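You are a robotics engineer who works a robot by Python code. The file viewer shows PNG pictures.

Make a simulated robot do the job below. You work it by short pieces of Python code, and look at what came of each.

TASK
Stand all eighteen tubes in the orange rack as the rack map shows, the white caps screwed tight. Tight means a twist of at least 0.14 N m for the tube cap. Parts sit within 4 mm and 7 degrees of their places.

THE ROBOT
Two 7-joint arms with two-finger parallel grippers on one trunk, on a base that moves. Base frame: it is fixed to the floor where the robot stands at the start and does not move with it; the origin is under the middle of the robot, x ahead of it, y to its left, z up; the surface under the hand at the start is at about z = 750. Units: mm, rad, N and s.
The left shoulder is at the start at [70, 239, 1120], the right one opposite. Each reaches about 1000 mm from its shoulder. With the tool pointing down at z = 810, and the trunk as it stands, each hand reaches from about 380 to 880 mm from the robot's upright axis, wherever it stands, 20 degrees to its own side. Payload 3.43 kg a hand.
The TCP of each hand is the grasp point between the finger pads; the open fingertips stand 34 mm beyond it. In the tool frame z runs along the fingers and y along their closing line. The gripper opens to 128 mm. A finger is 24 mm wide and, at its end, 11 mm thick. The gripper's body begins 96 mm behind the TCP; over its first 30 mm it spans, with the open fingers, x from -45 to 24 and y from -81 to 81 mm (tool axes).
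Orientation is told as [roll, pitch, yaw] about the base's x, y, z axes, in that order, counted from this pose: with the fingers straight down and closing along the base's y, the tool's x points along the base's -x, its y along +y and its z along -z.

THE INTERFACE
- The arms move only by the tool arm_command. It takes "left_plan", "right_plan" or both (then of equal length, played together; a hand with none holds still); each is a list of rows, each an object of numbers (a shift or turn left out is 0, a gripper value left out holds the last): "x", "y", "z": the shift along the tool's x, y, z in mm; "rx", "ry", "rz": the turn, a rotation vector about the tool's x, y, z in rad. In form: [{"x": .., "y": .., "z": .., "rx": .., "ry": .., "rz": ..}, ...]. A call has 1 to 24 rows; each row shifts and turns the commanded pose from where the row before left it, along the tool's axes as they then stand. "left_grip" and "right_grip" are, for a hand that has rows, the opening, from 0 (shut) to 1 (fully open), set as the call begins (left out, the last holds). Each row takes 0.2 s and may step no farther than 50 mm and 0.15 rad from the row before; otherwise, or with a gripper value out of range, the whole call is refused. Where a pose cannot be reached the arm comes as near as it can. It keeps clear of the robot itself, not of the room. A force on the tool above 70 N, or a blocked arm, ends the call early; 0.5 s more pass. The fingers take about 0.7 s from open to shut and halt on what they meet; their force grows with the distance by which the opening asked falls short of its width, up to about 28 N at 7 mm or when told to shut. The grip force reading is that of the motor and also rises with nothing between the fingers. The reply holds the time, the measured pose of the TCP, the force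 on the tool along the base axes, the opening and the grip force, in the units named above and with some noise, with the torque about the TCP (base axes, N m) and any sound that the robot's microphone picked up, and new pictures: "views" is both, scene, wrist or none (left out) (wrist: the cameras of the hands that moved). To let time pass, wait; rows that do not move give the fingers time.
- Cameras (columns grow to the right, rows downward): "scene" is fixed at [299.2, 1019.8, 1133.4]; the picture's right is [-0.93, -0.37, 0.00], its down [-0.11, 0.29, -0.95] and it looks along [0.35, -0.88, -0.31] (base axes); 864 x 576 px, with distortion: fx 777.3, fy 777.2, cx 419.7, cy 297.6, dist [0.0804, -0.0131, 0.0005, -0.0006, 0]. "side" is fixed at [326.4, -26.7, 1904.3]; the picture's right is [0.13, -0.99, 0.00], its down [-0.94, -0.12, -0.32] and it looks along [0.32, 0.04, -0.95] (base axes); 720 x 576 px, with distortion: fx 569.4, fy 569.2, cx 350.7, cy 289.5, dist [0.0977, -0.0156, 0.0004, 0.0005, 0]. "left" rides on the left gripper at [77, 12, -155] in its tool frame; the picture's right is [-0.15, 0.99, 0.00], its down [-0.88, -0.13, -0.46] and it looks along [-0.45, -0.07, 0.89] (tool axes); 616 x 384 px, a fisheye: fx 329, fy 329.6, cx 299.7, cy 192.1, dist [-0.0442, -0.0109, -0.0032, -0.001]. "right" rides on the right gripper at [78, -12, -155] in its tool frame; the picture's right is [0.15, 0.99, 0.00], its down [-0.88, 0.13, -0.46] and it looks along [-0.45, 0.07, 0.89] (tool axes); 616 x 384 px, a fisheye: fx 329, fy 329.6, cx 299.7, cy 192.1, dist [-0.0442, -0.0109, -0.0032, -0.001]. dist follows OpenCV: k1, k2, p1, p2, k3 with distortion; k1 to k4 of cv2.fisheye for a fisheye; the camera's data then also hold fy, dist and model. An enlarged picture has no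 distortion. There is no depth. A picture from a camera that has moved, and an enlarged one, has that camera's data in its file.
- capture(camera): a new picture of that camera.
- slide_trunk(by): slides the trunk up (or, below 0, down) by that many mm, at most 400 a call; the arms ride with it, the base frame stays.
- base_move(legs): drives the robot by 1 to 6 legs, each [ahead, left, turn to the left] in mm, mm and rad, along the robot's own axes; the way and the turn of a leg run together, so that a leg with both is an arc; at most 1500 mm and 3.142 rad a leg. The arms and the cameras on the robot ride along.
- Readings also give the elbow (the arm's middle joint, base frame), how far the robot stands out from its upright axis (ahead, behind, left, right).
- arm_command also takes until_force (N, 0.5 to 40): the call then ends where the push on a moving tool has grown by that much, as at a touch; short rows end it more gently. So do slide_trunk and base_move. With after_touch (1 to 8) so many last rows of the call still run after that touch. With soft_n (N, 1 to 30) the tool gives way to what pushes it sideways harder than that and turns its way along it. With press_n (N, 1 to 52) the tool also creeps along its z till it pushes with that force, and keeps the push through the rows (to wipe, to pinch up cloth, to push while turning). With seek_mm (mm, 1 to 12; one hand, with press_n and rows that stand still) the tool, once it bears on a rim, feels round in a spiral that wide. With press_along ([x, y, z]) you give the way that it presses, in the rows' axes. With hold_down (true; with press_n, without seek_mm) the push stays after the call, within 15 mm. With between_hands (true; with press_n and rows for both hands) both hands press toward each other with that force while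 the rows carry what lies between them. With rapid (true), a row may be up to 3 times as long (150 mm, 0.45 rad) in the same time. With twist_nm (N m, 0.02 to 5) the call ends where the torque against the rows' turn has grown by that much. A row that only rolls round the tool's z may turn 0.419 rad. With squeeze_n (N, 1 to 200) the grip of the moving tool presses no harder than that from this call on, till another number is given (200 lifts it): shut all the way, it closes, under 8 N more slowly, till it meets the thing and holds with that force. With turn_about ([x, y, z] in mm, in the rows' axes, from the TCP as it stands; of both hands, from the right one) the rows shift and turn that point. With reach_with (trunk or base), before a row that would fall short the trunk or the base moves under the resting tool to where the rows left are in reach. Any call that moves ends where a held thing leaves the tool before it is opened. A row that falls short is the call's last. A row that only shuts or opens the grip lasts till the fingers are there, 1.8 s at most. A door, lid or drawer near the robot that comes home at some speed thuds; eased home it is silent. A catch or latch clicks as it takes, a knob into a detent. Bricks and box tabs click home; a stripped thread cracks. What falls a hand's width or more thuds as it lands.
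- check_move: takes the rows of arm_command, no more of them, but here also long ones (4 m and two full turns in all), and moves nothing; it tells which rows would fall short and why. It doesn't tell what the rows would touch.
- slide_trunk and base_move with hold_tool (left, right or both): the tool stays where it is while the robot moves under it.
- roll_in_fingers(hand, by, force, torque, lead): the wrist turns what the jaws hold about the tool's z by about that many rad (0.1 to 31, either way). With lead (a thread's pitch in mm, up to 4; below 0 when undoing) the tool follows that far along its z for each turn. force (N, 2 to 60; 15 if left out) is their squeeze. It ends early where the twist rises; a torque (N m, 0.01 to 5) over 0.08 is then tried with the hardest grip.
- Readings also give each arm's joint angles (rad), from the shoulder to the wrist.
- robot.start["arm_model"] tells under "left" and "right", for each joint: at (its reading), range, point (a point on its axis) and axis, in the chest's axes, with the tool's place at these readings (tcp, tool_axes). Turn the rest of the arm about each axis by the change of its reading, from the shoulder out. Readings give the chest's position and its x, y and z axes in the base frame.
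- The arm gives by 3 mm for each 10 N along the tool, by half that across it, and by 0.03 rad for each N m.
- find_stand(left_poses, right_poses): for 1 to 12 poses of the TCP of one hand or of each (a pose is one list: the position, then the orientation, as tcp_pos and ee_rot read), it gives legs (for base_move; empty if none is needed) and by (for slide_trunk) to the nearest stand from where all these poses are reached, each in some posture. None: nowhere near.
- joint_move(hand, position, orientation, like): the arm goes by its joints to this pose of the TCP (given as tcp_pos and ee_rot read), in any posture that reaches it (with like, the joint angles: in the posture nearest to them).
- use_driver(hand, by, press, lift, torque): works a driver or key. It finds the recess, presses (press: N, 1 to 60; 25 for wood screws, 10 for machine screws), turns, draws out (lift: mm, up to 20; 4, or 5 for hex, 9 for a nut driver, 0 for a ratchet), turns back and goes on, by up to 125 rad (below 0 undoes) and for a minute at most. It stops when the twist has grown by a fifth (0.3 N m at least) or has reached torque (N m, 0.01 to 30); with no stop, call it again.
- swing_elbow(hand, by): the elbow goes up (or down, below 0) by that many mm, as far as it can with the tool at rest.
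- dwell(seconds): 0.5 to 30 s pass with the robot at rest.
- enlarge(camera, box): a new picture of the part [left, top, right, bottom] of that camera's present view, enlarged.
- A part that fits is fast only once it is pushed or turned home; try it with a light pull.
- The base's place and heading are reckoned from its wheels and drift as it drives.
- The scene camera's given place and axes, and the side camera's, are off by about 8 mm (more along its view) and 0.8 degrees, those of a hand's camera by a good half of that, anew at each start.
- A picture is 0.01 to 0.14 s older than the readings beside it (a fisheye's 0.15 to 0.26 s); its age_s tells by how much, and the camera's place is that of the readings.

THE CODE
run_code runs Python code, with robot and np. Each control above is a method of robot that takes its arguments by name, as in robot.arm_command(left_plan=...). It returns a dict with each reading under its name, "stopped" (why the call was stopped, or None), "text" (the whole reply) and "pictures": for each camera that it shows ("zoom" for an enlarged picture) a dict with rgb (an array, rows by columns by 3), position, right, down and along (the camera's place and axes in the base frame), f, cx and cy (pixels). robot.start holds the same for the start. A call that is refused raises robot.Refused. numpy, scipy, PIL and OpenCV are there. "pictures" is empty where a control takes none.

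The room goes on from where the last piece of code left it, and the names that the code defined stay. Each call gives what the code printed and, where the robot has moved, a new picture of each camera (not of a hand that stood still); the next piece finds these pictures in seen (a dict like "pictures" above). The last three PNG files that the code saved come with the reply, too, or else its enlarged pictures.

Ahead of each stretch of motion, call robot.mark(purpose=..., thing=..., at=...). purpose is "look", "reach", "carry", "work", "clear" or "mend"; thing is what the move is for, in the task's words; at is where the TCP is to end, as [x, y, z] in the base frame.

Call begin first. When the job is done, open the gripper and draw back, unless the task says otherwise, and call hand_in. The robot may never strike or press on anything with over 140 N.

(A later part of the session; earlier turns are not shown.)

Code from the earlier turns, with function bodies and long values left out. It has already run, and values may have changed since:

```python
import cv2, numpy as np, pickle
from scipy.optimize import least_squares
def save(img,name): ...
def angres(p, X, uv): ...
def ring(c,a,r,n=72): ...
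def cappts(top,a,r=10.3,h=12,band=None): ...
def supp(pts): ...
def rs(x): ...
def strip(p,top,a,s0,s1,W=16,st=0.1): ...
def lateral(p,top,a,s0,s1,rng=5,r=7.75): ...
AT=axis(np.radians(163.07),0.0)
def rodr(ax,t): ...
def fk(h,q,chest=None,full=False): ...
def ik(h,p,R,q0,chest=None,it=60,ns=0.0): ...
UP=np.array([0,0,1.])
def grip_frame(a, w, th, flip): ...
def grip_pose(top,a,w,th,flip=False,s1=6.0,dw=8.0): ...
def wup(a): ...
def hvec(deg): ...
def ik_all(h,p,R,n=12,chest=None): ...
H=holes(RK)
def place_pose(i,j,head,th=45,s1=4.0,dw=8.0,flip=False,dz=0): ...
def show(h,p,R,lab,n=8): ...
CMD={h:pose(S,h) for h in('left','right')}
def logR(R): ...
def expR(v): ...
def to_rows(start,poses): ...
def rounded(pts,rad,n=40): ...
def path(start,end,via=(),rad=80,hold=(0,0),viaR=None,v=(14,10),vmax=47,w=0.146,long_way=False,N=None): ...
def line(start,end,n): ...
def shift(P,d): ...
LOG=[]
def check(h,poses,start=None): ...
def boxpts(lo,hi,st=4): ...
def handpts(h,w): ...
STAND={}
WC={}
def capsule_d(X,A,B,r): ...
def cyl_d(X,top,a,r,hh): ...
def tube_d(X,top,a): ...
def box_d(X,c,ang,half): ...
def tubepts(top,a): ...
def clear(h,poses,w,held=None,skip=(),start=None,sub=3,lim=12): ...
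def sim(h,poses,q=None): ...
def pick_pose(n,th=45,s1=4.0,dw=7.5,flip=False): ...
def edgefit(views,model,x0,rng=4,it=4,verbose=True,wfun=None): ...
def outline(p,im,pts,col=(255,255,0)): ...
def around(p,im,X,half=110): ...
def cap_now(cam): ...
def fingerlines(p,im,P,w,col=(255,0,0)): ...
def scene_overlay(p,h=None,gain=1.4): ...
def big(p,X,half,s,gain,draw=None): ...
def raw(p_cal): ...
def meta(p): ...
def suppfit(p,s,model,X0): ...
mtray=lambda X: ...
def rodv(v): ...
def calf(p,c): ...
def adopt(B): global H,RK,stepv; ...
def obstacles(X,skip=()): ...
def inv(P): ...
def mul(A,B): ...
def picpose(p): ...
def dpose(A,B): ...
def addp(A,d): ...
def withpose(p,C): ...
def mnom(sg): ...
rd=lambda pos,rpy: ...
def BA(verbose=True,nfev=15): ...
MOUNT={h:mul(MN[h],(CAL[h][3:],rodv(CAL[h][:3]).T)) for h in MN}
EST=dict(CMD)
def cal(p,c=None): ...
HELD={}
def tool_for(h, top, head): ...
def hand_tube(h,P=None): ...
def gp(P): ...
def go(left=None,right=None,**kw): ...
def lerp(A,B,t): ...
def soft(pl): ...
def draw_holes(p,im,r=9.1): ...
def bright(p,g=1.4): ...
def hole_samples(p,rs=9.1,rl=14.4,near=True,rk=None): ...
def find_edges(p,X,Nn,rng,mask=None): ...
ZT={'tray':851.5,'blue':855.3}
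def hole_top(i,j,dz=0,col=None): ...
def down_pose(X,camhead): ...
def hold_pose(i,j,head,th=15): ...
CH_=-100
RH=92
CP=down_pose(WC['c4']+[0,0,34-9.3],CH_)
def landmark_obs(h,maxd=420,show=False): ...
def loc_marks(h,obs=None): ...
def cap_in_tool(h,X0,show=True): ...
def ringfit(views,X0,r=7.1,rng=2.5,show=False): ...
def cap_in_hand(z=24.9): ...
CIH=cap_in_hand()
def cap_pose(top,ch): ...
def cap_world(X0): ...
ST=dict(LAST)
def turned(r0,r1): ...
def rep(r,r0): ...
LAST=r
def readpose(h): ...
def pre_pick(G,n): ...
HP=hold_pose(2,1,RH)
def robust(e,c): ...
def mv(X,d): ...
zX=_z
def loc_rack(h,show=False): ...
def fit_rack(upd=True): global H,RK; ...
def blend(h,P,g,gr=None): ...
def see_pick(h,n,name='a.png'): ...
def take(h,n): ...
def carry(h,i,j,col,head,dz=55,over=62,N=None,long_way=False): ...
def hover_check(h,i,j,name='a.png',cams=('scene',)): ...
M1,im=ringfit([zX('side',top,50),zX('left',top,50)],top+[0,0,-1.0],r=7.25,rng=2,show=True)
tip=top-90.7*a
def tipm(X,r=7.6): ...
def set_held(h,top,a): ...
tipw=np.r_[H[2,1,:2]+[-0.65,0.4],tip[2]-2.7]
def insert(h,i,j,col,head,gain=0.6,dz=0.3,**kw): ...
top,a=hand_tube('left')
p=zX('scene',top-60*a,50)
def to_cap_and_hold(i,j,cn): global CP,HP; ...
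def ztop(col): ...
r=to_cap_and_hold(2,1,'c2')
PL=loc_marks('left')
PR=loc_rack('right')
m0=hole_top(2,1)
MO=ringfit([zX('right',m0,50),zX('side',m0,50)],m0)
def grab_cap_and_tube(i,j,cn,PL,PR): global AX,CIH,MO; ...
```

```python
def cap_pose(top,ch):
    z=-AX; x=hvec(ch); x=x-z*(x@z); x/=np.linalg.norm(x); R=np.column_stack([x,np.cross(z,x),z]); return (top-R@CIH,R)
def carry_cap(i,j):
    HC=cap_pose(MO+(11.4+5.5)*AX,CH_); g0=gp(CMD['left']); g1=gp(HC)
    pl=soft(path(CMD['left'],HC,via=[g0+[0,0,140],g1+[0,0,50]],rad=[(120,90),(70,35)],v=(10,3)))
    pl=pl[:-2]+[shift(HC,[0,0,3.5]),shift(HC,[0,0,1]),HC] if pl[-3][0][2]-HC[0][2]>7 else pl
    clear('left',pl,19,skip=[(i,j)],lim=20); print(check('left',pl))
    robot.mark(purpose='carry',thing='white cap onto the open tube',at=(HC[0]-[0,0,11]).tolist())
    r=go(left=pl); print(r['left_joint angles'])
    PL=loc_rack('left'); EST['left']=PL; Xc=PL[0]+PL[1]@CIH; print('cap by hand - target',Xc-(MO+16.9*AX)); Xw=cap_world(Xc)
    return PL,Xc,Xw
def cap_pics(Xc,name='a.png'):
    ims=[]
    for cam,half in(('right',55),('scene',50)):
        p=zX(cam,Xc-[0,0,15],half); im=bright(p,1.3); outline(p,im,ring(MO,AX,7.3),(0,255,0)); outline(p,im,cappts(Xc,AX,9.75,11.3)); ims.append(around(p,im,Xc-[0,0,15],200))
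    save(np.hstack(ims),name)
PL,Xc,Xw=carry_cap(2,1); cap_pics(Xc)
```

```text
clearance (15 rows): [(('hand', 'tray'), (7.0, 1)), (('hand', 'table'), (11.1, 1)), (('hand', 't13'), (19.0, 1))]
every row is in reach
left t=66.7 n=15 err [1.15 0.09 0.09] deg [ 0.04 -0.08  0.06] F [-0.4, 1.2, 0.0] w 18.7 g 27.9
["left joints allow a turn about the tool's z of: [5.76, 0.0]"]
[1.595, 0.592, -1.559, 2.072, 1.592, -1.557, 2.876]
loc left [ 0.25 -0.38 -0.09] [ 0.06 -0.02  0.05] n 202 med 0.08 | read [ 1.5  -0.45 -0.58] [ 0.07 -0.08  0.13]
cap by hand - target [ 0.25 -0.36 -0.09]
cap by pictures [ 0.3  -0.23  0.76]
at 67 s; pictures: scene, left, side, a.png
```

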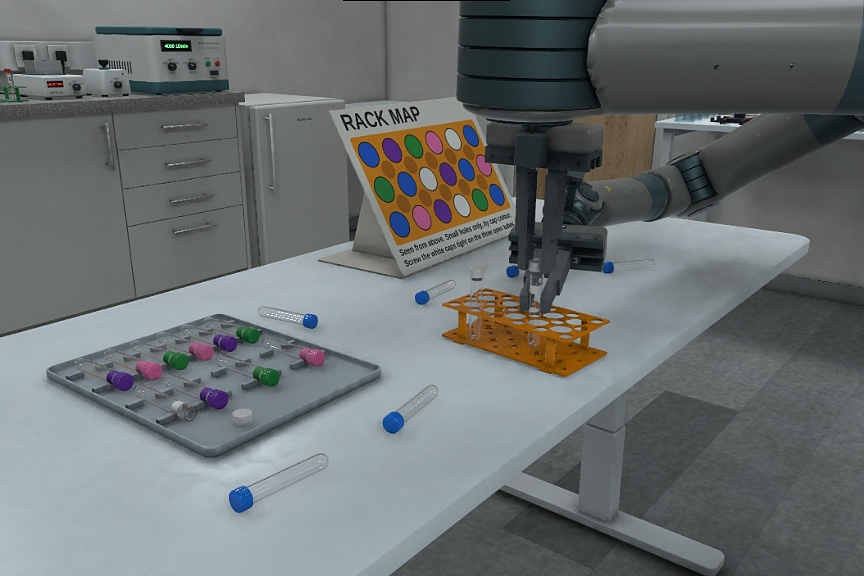

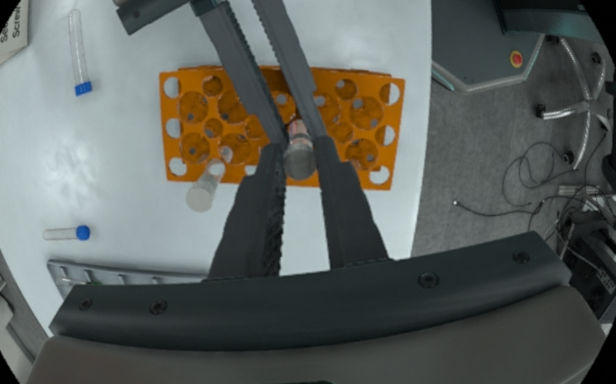

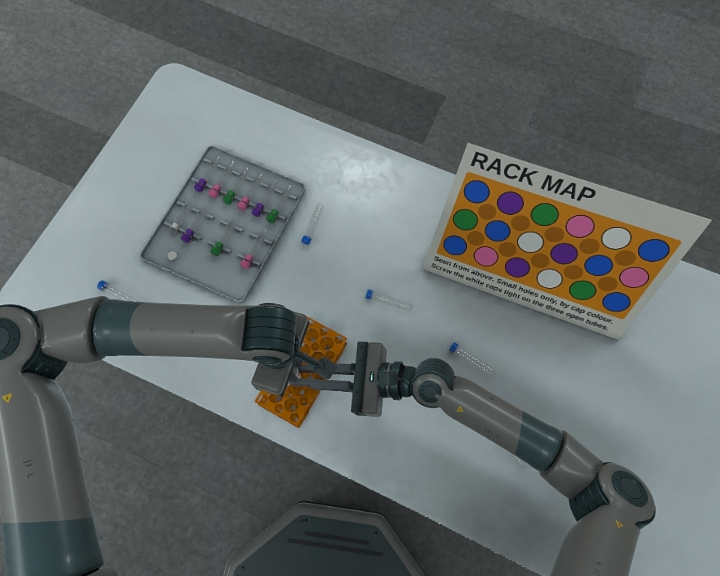

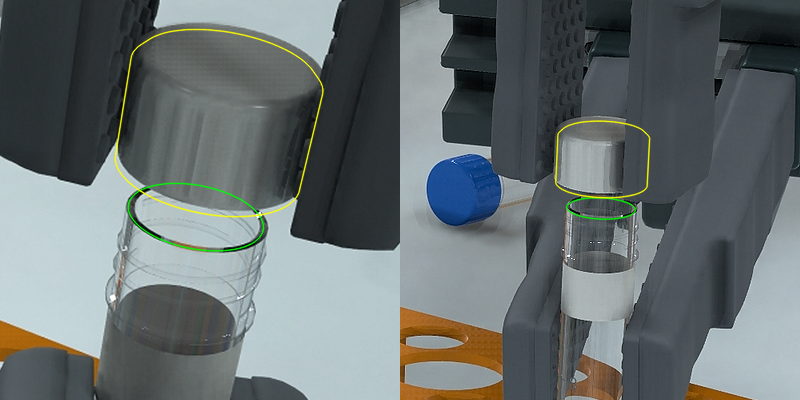

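```python
def set_cap(PL,gain=0.45):
    blend('left',PL,gain)
    pl=[cap_pose(MO+k*AX,CH_) for k in(15,13,11.5,10,8.5,7,5.7,4.5,3.3,2.1)]
    r=go(left=pl,until_force=3.0); print(r['left_wrist_torque'],r['right_contact_force'])
    EST['left']=(np.r_[pl[5][0][:2],readpose('left')[0][2]],pl[5][1])
    PL=loc_rack('left'); EST['left']=CMD['left']=PL; Xc=PL[0]+PL[1]@CIH; print('cap top - mouth',Xc-MO,'across',(Xc-MO)-AX*((Xc-MO)@AX)); cap_world(Xc); cap_pics(Xc); return PL,Xc
PL,Xc=set_cap(PL)
```

```text
left t=68.2 n=10 err [ 1.16 -0.91 10.68] deg [0.17 0.01 0.06] F [0.5, 0.3, 0.4] w 18.7 g 28.0
STOPPED stopped in row 5 (left hand): the force on the tool changed by as much as was asked; the commanded pose now lies on the row's line, as far along as the tool got
["left joints allow a turn about the tool's z of: [5.76, 0.0]", "stopped in row 5 (left hand): the force on the tool changed by as much as was asked; the commanded pose now lies on the row's line, as far along as the tool got"]
[0.0, -0.01, 0.01] [-0.1, 0.1, 0.7]
loc left [ 1.1  -0.2  -0.15] [0.18 0.   0.07] n 201 med 0.08 | read [ 1.32 -1.65  0.  ] [ 0.2  -0.01  0.17]
cap top - mouth [ 1.06  0.06 10.88] across [ 1.12 -0.23  0.01]
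cap by pictures [ 0.36 -0.34  0.7 ]
at 68 s; pictures: scene, left, side, a.png
```

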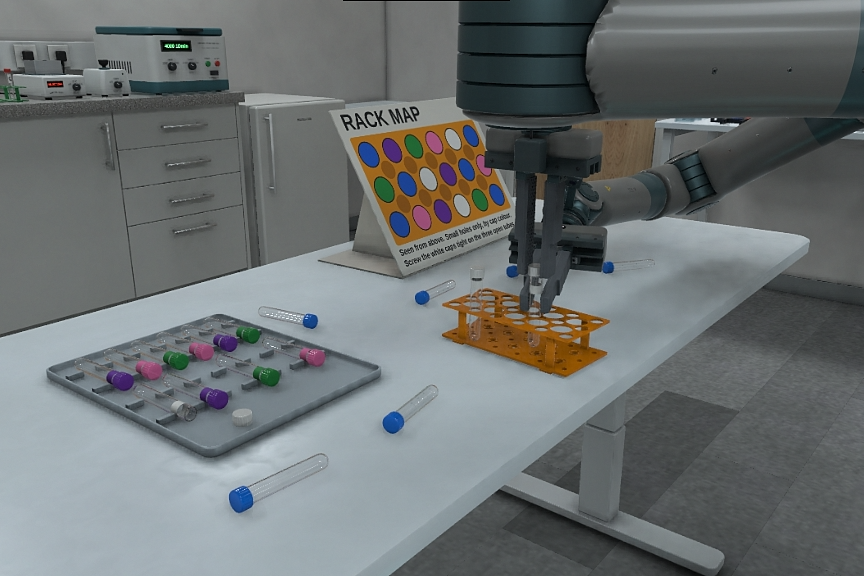

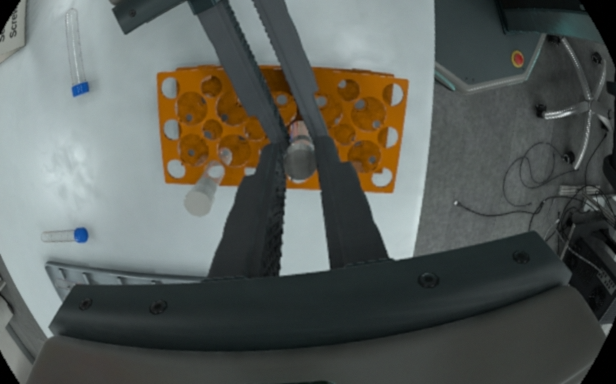

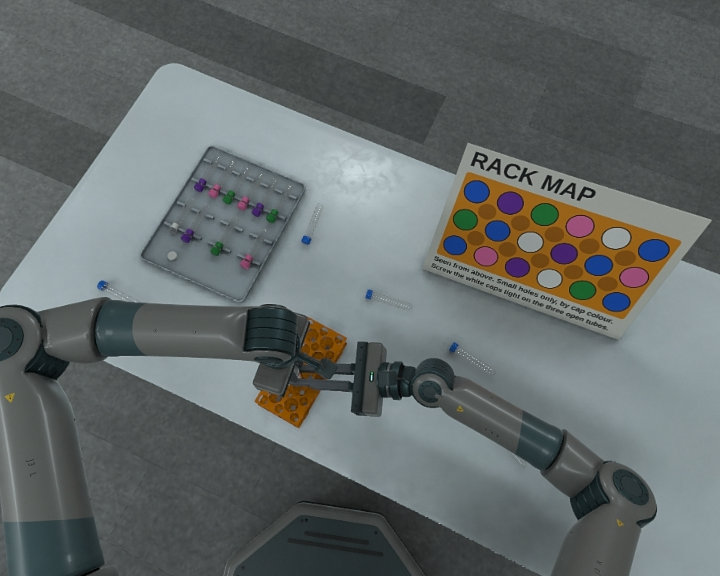

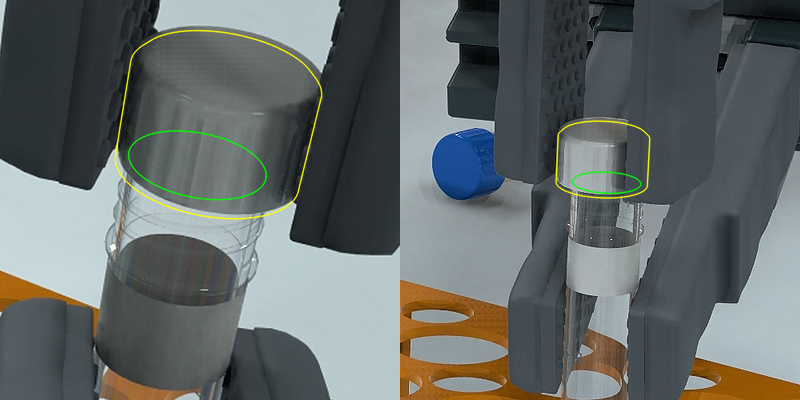

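```python
def ease_cap(off=(0,0,0)):
    pl=[cap_pose(MO+np.array(off)+k*AX,CH_) for k in(11.3,11.0,10,8.8,7.6,6.4,5.2,4.0,2.8,1.6)]
    r=go(left=pl,until_force=3.0); print(r['left_wrist_torque'],r['right_contact_force'])
    EST['left']=(np.r_[pl[6][0][:2],readpose('left')[0][2]],pl[6][1])
    PL=loc_rack('left'); EST['left']=CMD['left']=PL; Xc=PL[0]+PL[1]@CIH; print('cap top - mouth',Xc-MO,'across',(Xc-MO)-AX*((Xc-MO)@AX)); cap_world(Xc); cap_pics(Xc); return PL,Xc
PL,Xc=ease_cap((-0.2,0.1,0))
```

```text
left t=69.9 n=10 err [-0.65  0.91 10.38] deg [ 0.04 -0.08  0.06] F [0.4, -0.3, 0.3] w 18.7 g 28.0
STOPPED stopped in row 6 (left hand): the force on the tool changed by as much as was asked; the commanded pose now lies on the row's line, as far along as the tool got
["left joints allow a turn about the tool's z of: [5.76, 0.0]", "stopped in row 6 (left hand): the force on the tool changed by as much as was asked; the commanded pose now lies on the row's line, as far along as the tool got"]
[0.02, 0.01, -0.01] [0.2, -0.6, 0.4]
loc left [-0.92  0.14  0.17] [ 0.08 -0.05  0.05] n 201 med 0.09 | read [-1.   -0.15  0.  ] [ 0.1  -0.08  0.15]
cap top - mouth [-1.13  0.42 10.72] across [-1.07  0.12 -0.01]
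cap by pictures [ 0.31 -0.52  0.84]
at 70 s; pictures: scene, side, a.png
```

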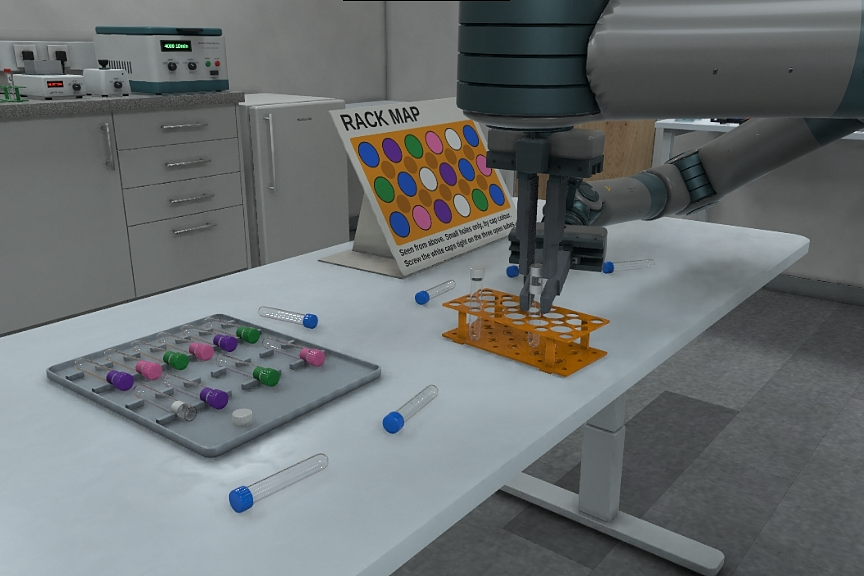

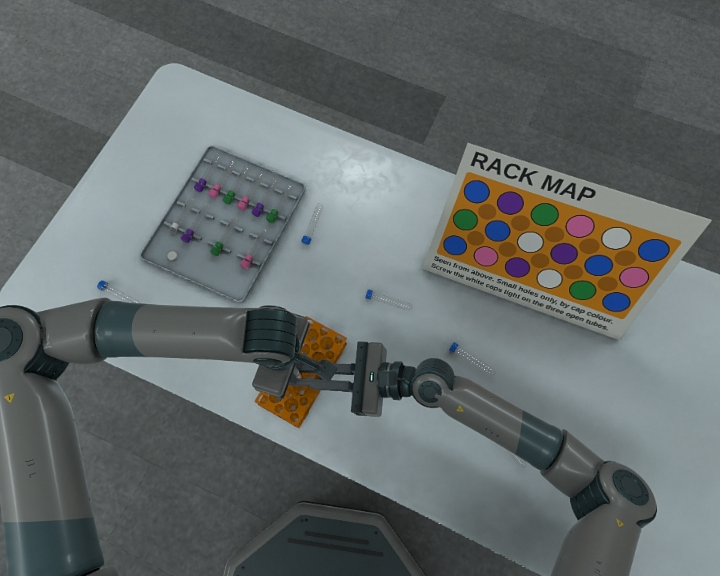

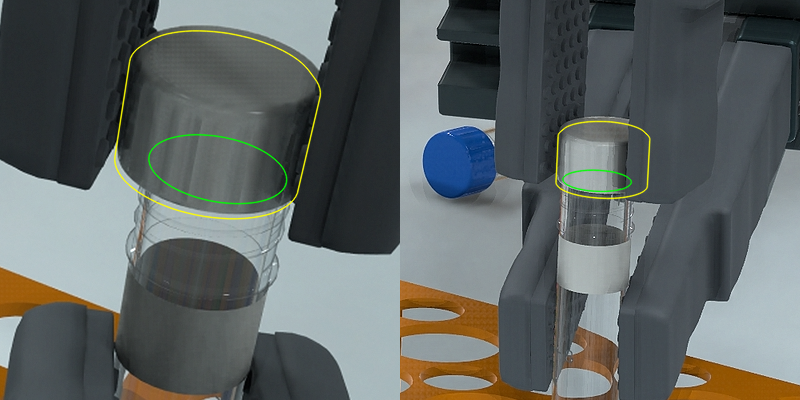

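```python
def slide_in(dxy,n=3,still=6):
    d=CMD['left'][1].T@np.r_[dxy,0]; global LAST
    r=robot.arm_command(left_plan=[{'x':d[0]/n,'y':d[1]/n}]*n+[{}]*still,press_n=3); LAST=r; print(r['left_contact_force'],r['right_contact_force'],r['stopped'],r['t'])
    P=CMD['left']; EST['left']=(np.r_[P[0][:2]+dxy,readpose('left')[0][2]],P[1])
    PL=loc_rack('left'); EST['left']=CMD['left']=PL; Xc=PL[0]+PL[1]@CIH; print('cap top - mouth',Xc-MO,'across',(Xc-MO)-AX*((Xc-MO)@AX)); cap_world(Xc); cap_pics(Xc); return PL,Xc
PL,Xc=slide_in(np.array([0.85,0.15]))
```

```text
[0.0, -0.7, 4.8] [0.9, 1.4, -0.7] None 71.8
loc left [0.07 0.15 0.96] [-0.12 -0.12 -0.01] n 196 med 0.09 | read [-0.1   0.22  0.  ] [-0.16 -0.15  0.11]
cap top - mouth [-0.16  0.67  4.65] across [-0.13  0.54 -0.02]
cap by pictures [ 0.4 -0.7  1.3]
at 72 s; pictures: scene, left, side, a.png
```

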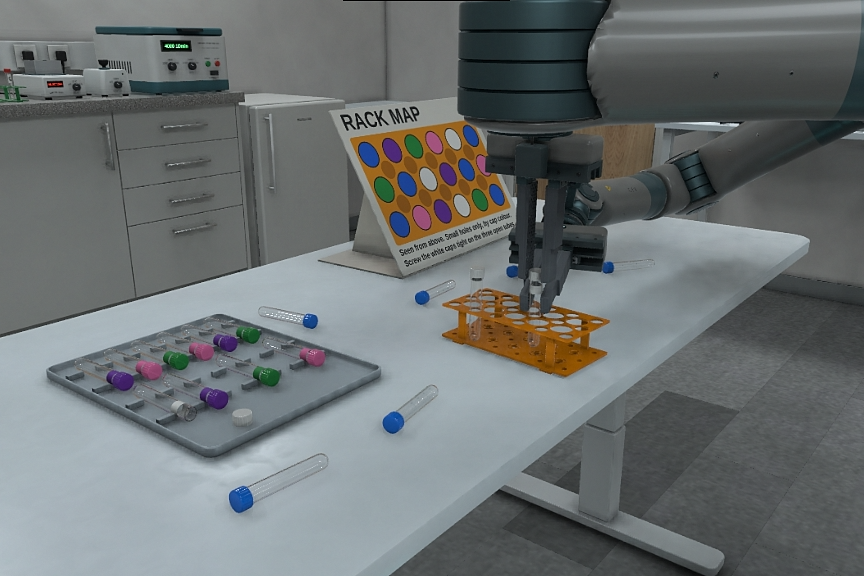

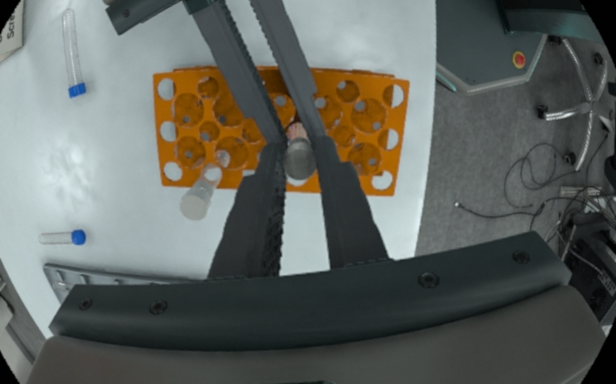

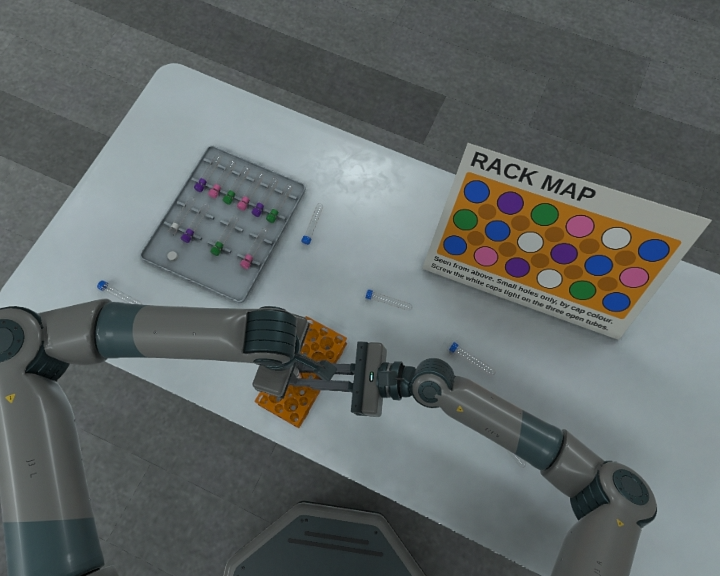

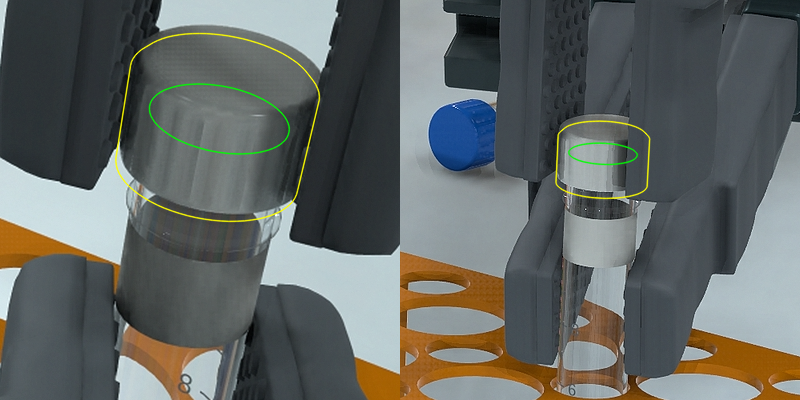

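```python
def A(**kw):
    global LAST
    r=robot.arm_command(**kw); LAST=r; LOG.append(r['text']); rep(r,ST); return r
def screw_run():
    global ST
    ST=dict(LAST); print(ST['left_tcp_pos'],ST['left_joint angles'][6])
    robot.mark(purpose='work',thing='screw the white cap tight',at=(CMD['left'][0]-[0,0,3]).tolist())
    r=A(left_plan=[{'rz':0.16}]+[{'rz':0.3}]*15+[{'rz':0.16}],press_n=3.5,twist_nm=0.08,squeeze_n=18)
    if r['stopped']: return r
    r=A(left_plan=[{}],left_grip=27.5/128)
    r=A(left_plan=[{'rz':-0.25}]+[{'rz':-0.4}]*5+[{'rz':-0.25}])
    r=A(left_plan=[{}],left_grip=0)
    return A(left_plan=[{'rz':0.1}]+[{'rz':0.18}]*4+[{'rz':0.08}]*16,press_n=2.5,twist_nm=0.09)
r=screw_run(); cap_pics(Xc)
```

```text
[511.0, 112.8, 879.4] 2.878
t 76.0 turned 4.83 pos [511.9, 112.7, 878.4] F [0.3, 0.6, 3.0] T [0.07, -0.06, 0.01] | right F [-0.5, 0.3, 0.8] T [-0.01, -0.03, -0.02] w 18.9 17.7 None ["left joints allow a turn about the tool's z of: [1.047, -4.887]"]
t 76.8 turned 4.83 pos [513.0, 112.7, 877.0] F [0.3, 0.2, -0.2] T [0.01, 0.02, 0.01] | right F [0.2, -0.4, 0.3] T [0.02, 0.01, 0.0] w 28.1 0.0 None ["left joints allow a turn about the tool's z of: [1.047, -4.887]"]
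t 78.7 turned 2.33 pos [512.9, 112.8, 878.6] F [-0.2, 0.1, -1.0] T [-0.01, -0.01, -0.02] | right F [-0.9, -0.4, 0.0] T [0.01, -0.01, 0.03] w 28.1 0.1 None ["left joints allow a turn about the tool's z of: [3.491, -2.443]"]
t 79.4 turned 2.33 pos [512.9, 112.7, 878.7] F [0.0, -2.0, 0.2] T [-0.06, -0.05, -0.01] | right F [0.7, 0.9, 1.2] T [-0.01, 0.01, -0.01] w 19.1 16.5 None ["left joints allow a turn about the tool's z of: [3.491, -2.443]"]
t 82.0 turned 3.46 pos [513.1, 112.8, 877.3] F [-0.9, 1.0, 0.8] T [0.0, 0.0, -0.14] | right F [1.0, -0.5, 0.9] T [-0.01, 0.02, 0.1] w 19.1 16.3 stopped in row 11 (left hand): the torque grew by the amount asked; the commanded pose is now the measured one ["left joints allow a turn about the tool's z of: [2.269, -3.491]", 'stopped in row 11 (left hand): the torque grew by the amount asked; the commanded pose is now the measured one']
at 82 s; pictures: scene, left, side, a.png
```

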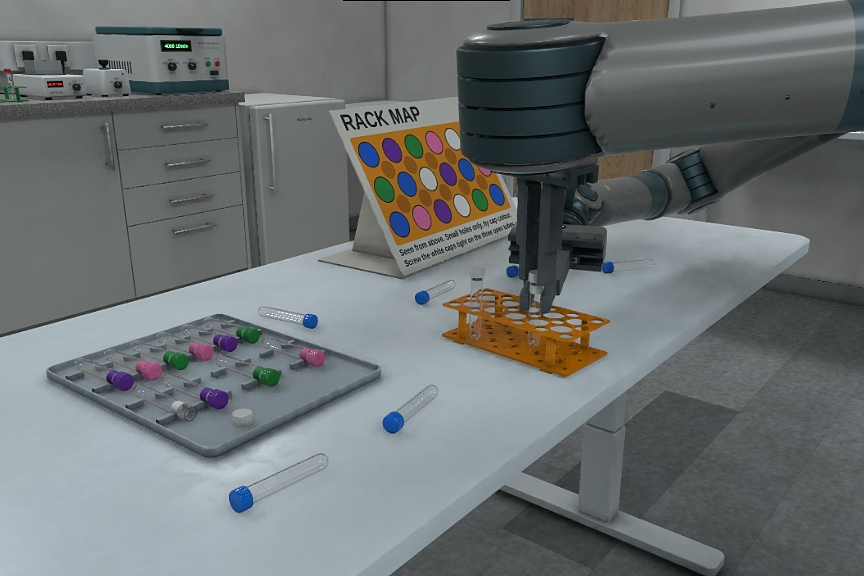

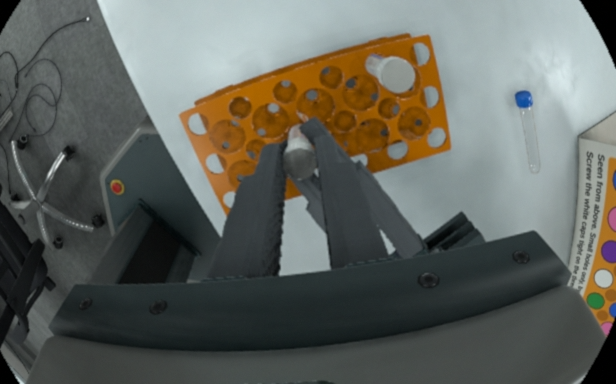

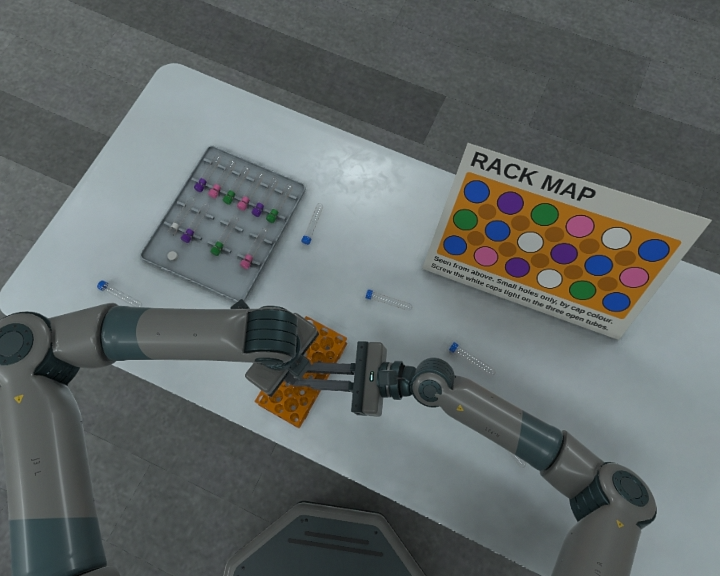

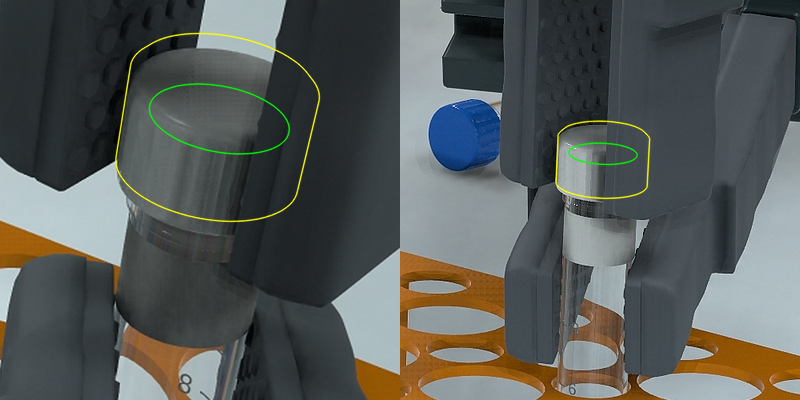

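```python
r=A(left_plan=[{'rz':0.04},{'rz':0.04},{'rz':0.035},{'rz':0.025},{'rz':0.02},{},{}],twist_nm=0.44,squeeze_n=200)
```

```text
t 83.8 turned 3.61 pos [513.0, 112.9, 877.4] F [0.7, 0.3, -0.1] T [0.01, -0.02, 0.2] | right F [-0.2, -0.9, 0.5] T [0.03, 0.02, -0.2] w 18.9 27.8 None ["left joints allow a turn about the tool's z of: [2.269, -3.665]"]
at 84 s; pictures: scene, left, side
```

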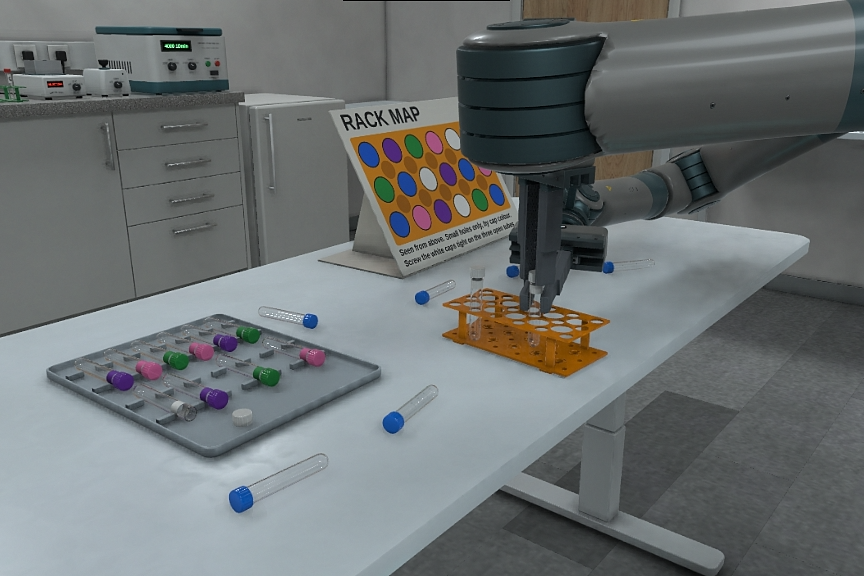

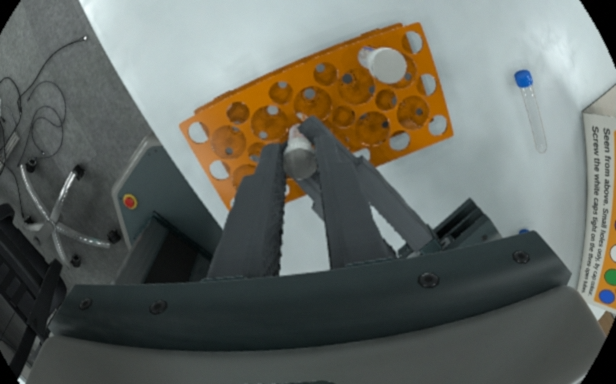

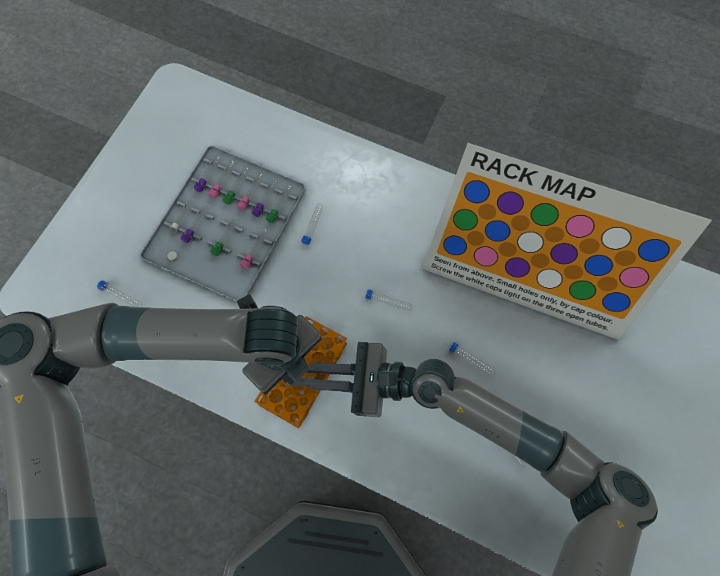

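```python
def release_capped(i,j):
    robot.mark(purpose='clear',thing='capped white tube',at=LAST['left_tcp_pos'])
    CMD['left']=EST['left']=readpose('left')
    r=go(left=[CMD['left']],lg=27); r=go(right=[CMD['right']],rg=34); STAND[i,j]='white'
    fit_rack(); EST['left']=readpose('left'); CMD['left']=EST['left']=loc_rack('left')
release_capped(2,1)
G=pick_pose('t10',s1=7,dw=6.0); PRE=pre_pick(G,'t10')
g0=gp(CMD['left']); pl=soft(path(CMD['left'],PRE,via=[g0+[0,0,75],gp(PRE)+35*AT+70*UP],rad=[(50,90),(90,60)],hold=(20,20),v=(10,3)))
HP=hold_pose(3,2,RH); PH=shift(HP,-55*hvec(RH)+10*UP); g0=gp(CMD['right'])
pr=[CMD['right']]+soft(path(CMD['right'],PH,via=[g0-70*hvec(RH)+10*UP],rad=[(36,40)],v=(8,3),N=8))
clear('left',pl,27); clear('right',pr,34); sim('left',pl); print(check('left',pl+[G]),check('right',pr+[HP]))
robot.mark(purpose='reach',thing='third open tube in the tray',at=G[0].tolist())
r=go(left=pl,right=pr,lg=26); print(r['right_elbow'],r['left_elbow'],r['left_joint angles'])
PL=loc_marks('left'); EST['left']=PL; see_pick('left','t10')
```

```text
left t=84.4 n=1 err [0.33 1.06 0.8 ] deg [ 0.    0.12 -0.66] F [0.5, -0.1, 0.1] w 27.0 g 0.0
["left joints allow a turn about the tool's z of: [2.269, -3.665]"]
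right t=85.0 n=1 err [1.08 1.72 2.09] deg [ 0.06 -0.15  0.19] F [-0.5, -0.4, 0.3] w 34.4 g 0.0
["right joints allow a turn about the tool's z of: [6.109, -2.094]"]
rack shift ('side',) [-0.11 -0.06] deg 0.10 n 188 med 0.20
loc left [ 0.22 -0.21  0.27] [-0.01 -0.01  0.08] n 223 med 0.07 | read [0. 0. 0.] [0. 0. 0.]
clearance (18 rows): [(('hand', (2, 1)), (1.7, 1)), (('hand', 't11'), (9.5, 18)), (('hand', 't10'), (11.8, 18))]
clearance (10 rows): [(('hand', 'rack'), (4.0, 1)), (('hand', (2, 1)), (8.9, 1))]
sim end q [ 1.18  1.06 -1.36  1.48  1.25 -0.64  0.2 ] margin (0.39, 0) err 0.0
every row is in reach every row is in reach
left t=89.5 n=18 err [0.54 3.31 2.79] deg [ 0.08 -0.3  -0.1 ] F [0.3, -1.1, 0.8] w 27.0 g 0.1
right t=89.5 n=18 err [-0.67  1.87 -0.21] deg [ 0.06 -0.15  0.19] F [0.0, 0.4, -0.8] w 34.4 g 0.0
["left joints allow a turn about the tool's z of: [3.316, -2.967]", "right joints allow a turn about the tool's z of: [5.76, -1.92]"]
[322.4, -503.9, 894.7] [287.0, 599.0, 1024.4] [1.101, 1.059, -1.243, 1.492, 1.222, -0.681, 0.175]
marks left ['c0', 't04', 't00', 't15', 't05', 'b3', 't13', 't11'] [0.45 1.77 1.93] [-0.01 -0.38 -0.09] res [0.2 0.3 0.7 0.4 0.5 0.4 0.3 0.3]
tube top in tool [21.4  -1.88 50.14]
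at 90 s; pictures: scene, right, left, side, a.png
```

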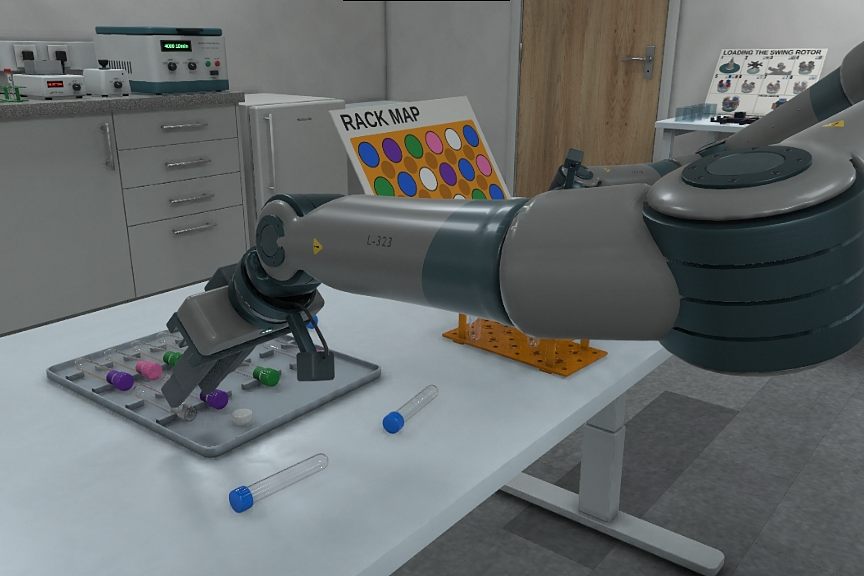

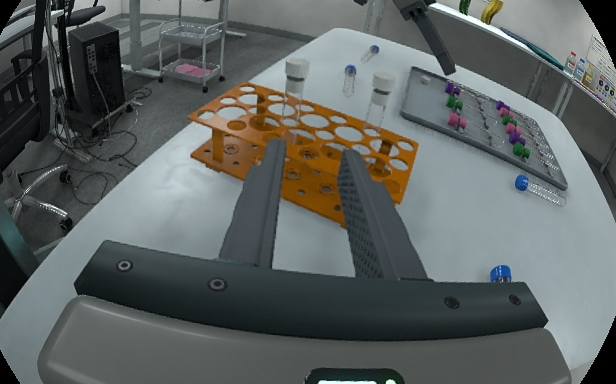

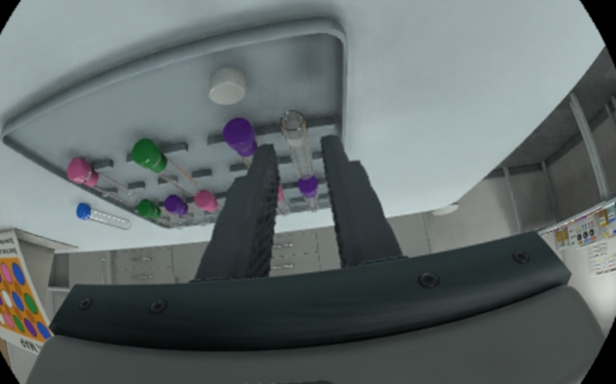

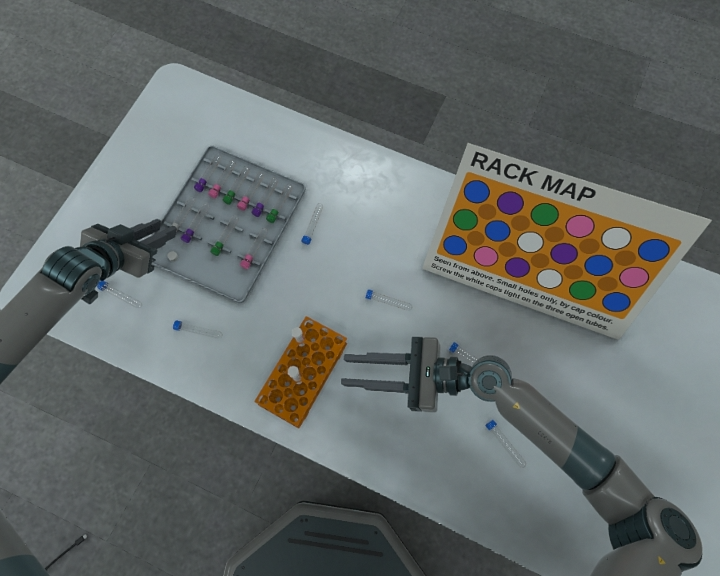

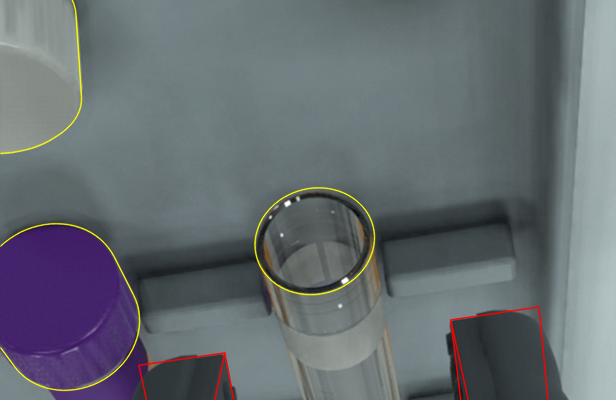

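```python
def descend_close(h,n,G,P,gain=0.75,w=27):
    blend(h,P,gain,0.9); pl=soft(line(CMD[h],G,3)); clear(h,pl,w,lim=4)
    r=go(**{h:pl}); P=loc_marks(h); EST[h]=P; e=dpose(P,G); et=G[1].T@e[:3]; print('at grasp: err world',e[:3],'tool',et)
    blend(h,P,0.6,0.5); rows=[G] if np.abs(e[:3]).max()<1.5 else [G,G]
    if np.abs(e[:3]).max()>2.5: see_pick(h,n); raise RuntimeError('look first')
    if np.abs(e[:3]).max()<0.7: CMD[h]=G
    if np.abs(e[:3]).max()>=1.5: r=go(**{h:[G]})
    r=go(**{h:[G],h[0]+'g':0}); EST[h]=addp(G,0.4*e); P=loc_marks(h); EST[h]=addp(P,0.3*dpose(EST[h],P))
    take(h,n); blend(h,EST[h],0.5); return r
r=descend_close('left','t10',G,PL)
pl=carry('left',3,2,'open',-140,over=75); clear('left',pl,16,HELD['left'],lim=20); sim('left',pl); print(check('left',pl))
```

```text
clearance (4 rows): [(('hand', 't11'), (1.3, 4)), (('hand', 'tray'), (1.8, 4)), (('hand', 't10'), (2.9, 2))]
left t=90.6 n=4 err [-0.34  0.71  0.09] deg [-0.19  0.08  0.17] F [-0.1, -0.5, -0.1] w 27.0 g 0.0
["left joints allow a turn about the tool's z of: [3.316, -2.967]"]
marks left ['c0', 't04', 't00', 't15', 't05', 'b3', 't13'] [-1.6   0.56  2.21] [-0.02 -0.47 -0.12] res [0.3 0.7 0.5 0.6 5.8 0.4 0.6]
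at grasp: err world [-1.6   0.56  2.21] tool [-0.36  0.07 -2.76]
left t=91.3 n=1 err [ 1.06  0.31 -0.71] deg [-0.19  0.2   0.36] F [1.4, -0.2, -0.5] w 27.0 g 0.1
["left joints allow a turn about the tool's z of: [3.316, -2.967]"]
left t=91.9 n=1 err [ 0.86 -0.09 -0.91] deg [0.22 0.44 0.28] F [0.7, 0.9, -0.3] w 14.7 g 27.8
["left joints allow a turn about the tool's z of: [3.316, -2.967]"]
marks left ['c0', 't04', 't15', 't03', 't05', 'b3', 't13'] [ 1.74 -1.43 -2.69] [0.06 0.26 0.32] res [0.1 0.3 0.4 0.7 0.9 0.4 0.5]
before centring [12.55  0.54 23.55] [ 0.71  0.   -0.71]
clearance (18 rows): [(('hand', 't11'), (6.5, 1)), (('tube', 'tray'), (6.8, 1)), (('hand', 'tray'), (7.4, 1)), (('tube', 'rack'), (7.8, 18)), (('tube', 'table'), (10.9, 1)), (('hand', 'table'), (11.5, 1)), (('tube', (4, 0)), (17.1, 14)), (('tube', 't11'), (18.0, 1)), (('tube', 't00'), (18.8, 1))]
sim end q [ 1.45  0.55 -1.48  1.48  2.25 -1.55  1.62] margin (0.24, 10) err 0.0
every row is in reach
at 92 s; pictures: scene, left, side, 508_zoom.png, 509_zoom.png, 510_zoom.png
```

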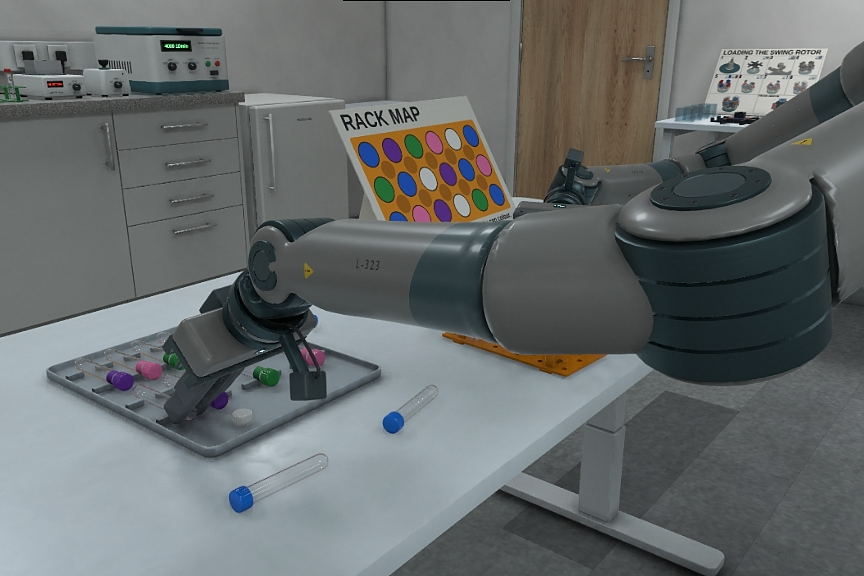

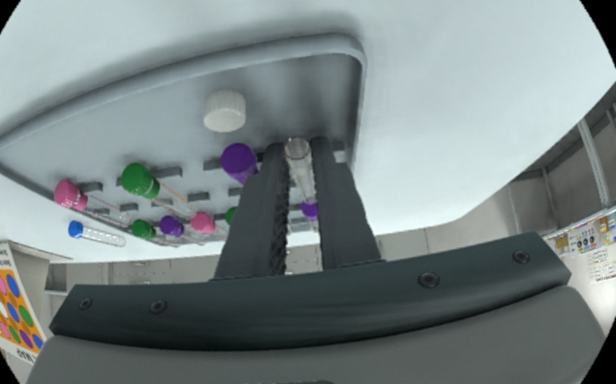

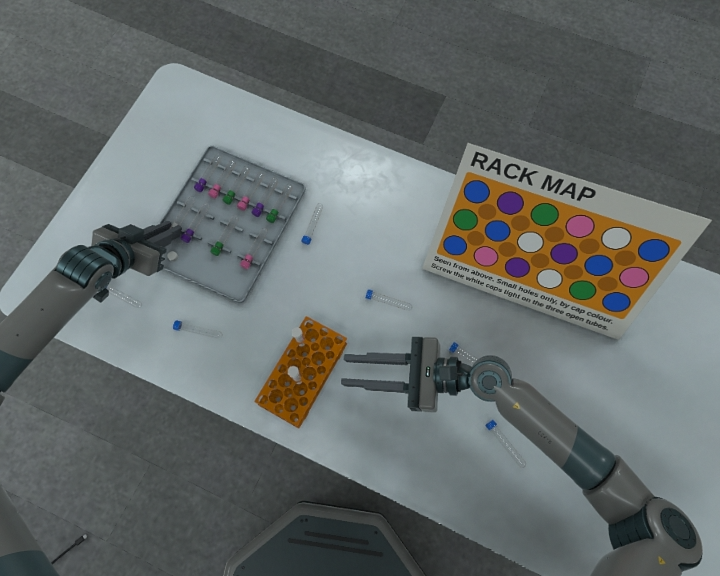

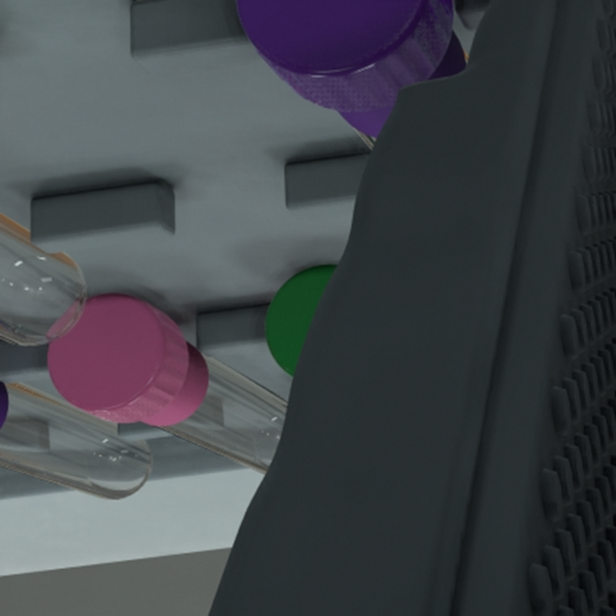

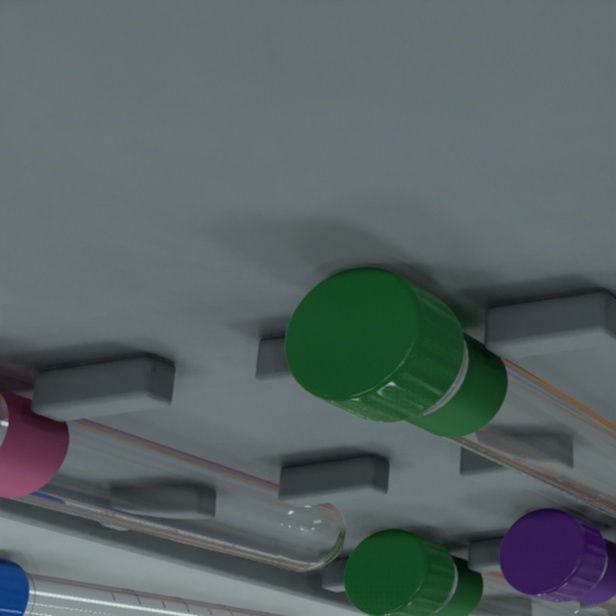

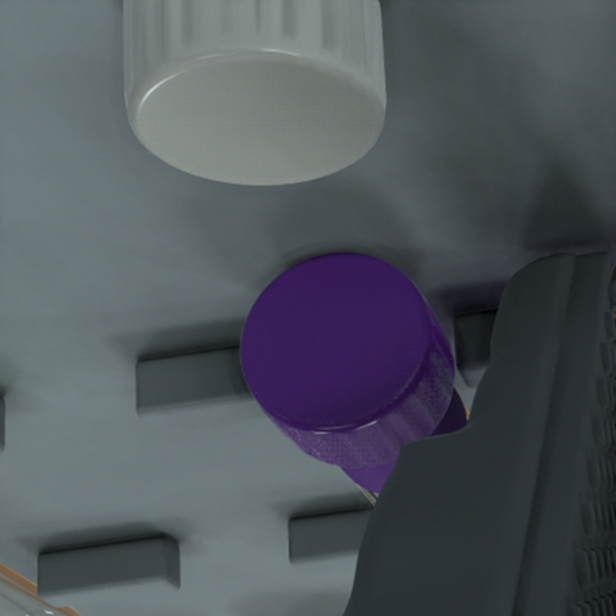

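```python
def loc_marks(h,obs=None):
    obs=landmark_obs(h) if obs is None else obs; P=EST[h]; rp=dpose(readpose(h),P)
    f=lambda d:np.r_[robust(np.concatenate([angres(withpose(p,mul(addp(P,d),MOUNT[h])),X0,uv)/(0.2+np.linalg.norm(X0-p['position'])/1000) for n,X0,p,uv in obs]),1.5),(d-rp)/[1.2,1.2,1.2,.0012,.0012,.0015]]
    sol=least_squares(f,np.zeros(6),x_scale=[1,1,1,.003,.003,.003]); d=sol.x
    print('marks',h,len(obs),d[:3],np.degrees(d[3:]),'max res %.1f'%np.abs(sol.fun[:-6]).max(),'| read',rp[:3],np.degrees(rp[3:])); return addp(P,d)
robot.mark(purpose='carry',thing='third open tube to its hole in the rack',at=(pl[-1][0]-[0,0,55]).tolist())
r=go(left=pl)
fit_rack(); EST['left']=loc_rack('left'); EST['right']=loc_rack('right')
top,a=hand_tube('left'); print('model top - hole',top-H[3,2],'lean',a[:2]*57.3)
M1=ringfit([zX('side',top,50),zX('left',top,50)],top+[0,0,-1.0],r=7.25,rng=2); print('mouth - hole',M1-H[3,2])
def tip_pics(tip,r=7.6,cams=('scene','right'),name='a.png',a=UP):
    T2=[]
    for c in cams:
        p=zX(c,tip,50); s=p['f']/((tip-p['position'])@p['along']); half=int(16*s); q=big(p,tip,half,200/half,1.3); im=q['rgb']; outline(q,im,tipm(tip,r)); T2.append(cv2.resize(im,(400,400)))
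    save(np.hstack(T2),name)
tip=np.r_[H[3,2,:2],M1[2]-90.4]; tip_pics(tip,cams=('scene','right','side'))
```

```text
left t=96.8 n=18 err [ 1.63 -0.23  0.22] deg [0.16 0.25 0.11] F [-0.1, 0.0, -0.2] w 14.7 g 28.1
["left joints allow a turn about the tool's z of: [4.712, -1.745]"]
rack shift ('side',) [-0.16 -0.16] deg 0.00 n 495 med 0.21
loc left [ 1.67 -2.01 -0.17] [0.1  0.19 0.14] n 128 med 0.09 | read [ 2.06 -1.36 -0.24] [0.19 0.27 0.1 ]
loc right [-0.61  0.97 -0.75] [ 0.07 -0.06  0.08] n 205 med 0.09 | read [-0.67  0.48 -1.03] [ 0.11 -0.07  0.08]
model top - hole [  1.79  -1.98 109.63] lean [ 0.19 -0.1 ]
mouth [535.48  63.5  904.72] offset [ 0.67  0.81 -1.14] r 7.26
mouth - hole [  2.47  -1.16 107.49]
at 97 s; pictures: scene, left, side, a.png
```

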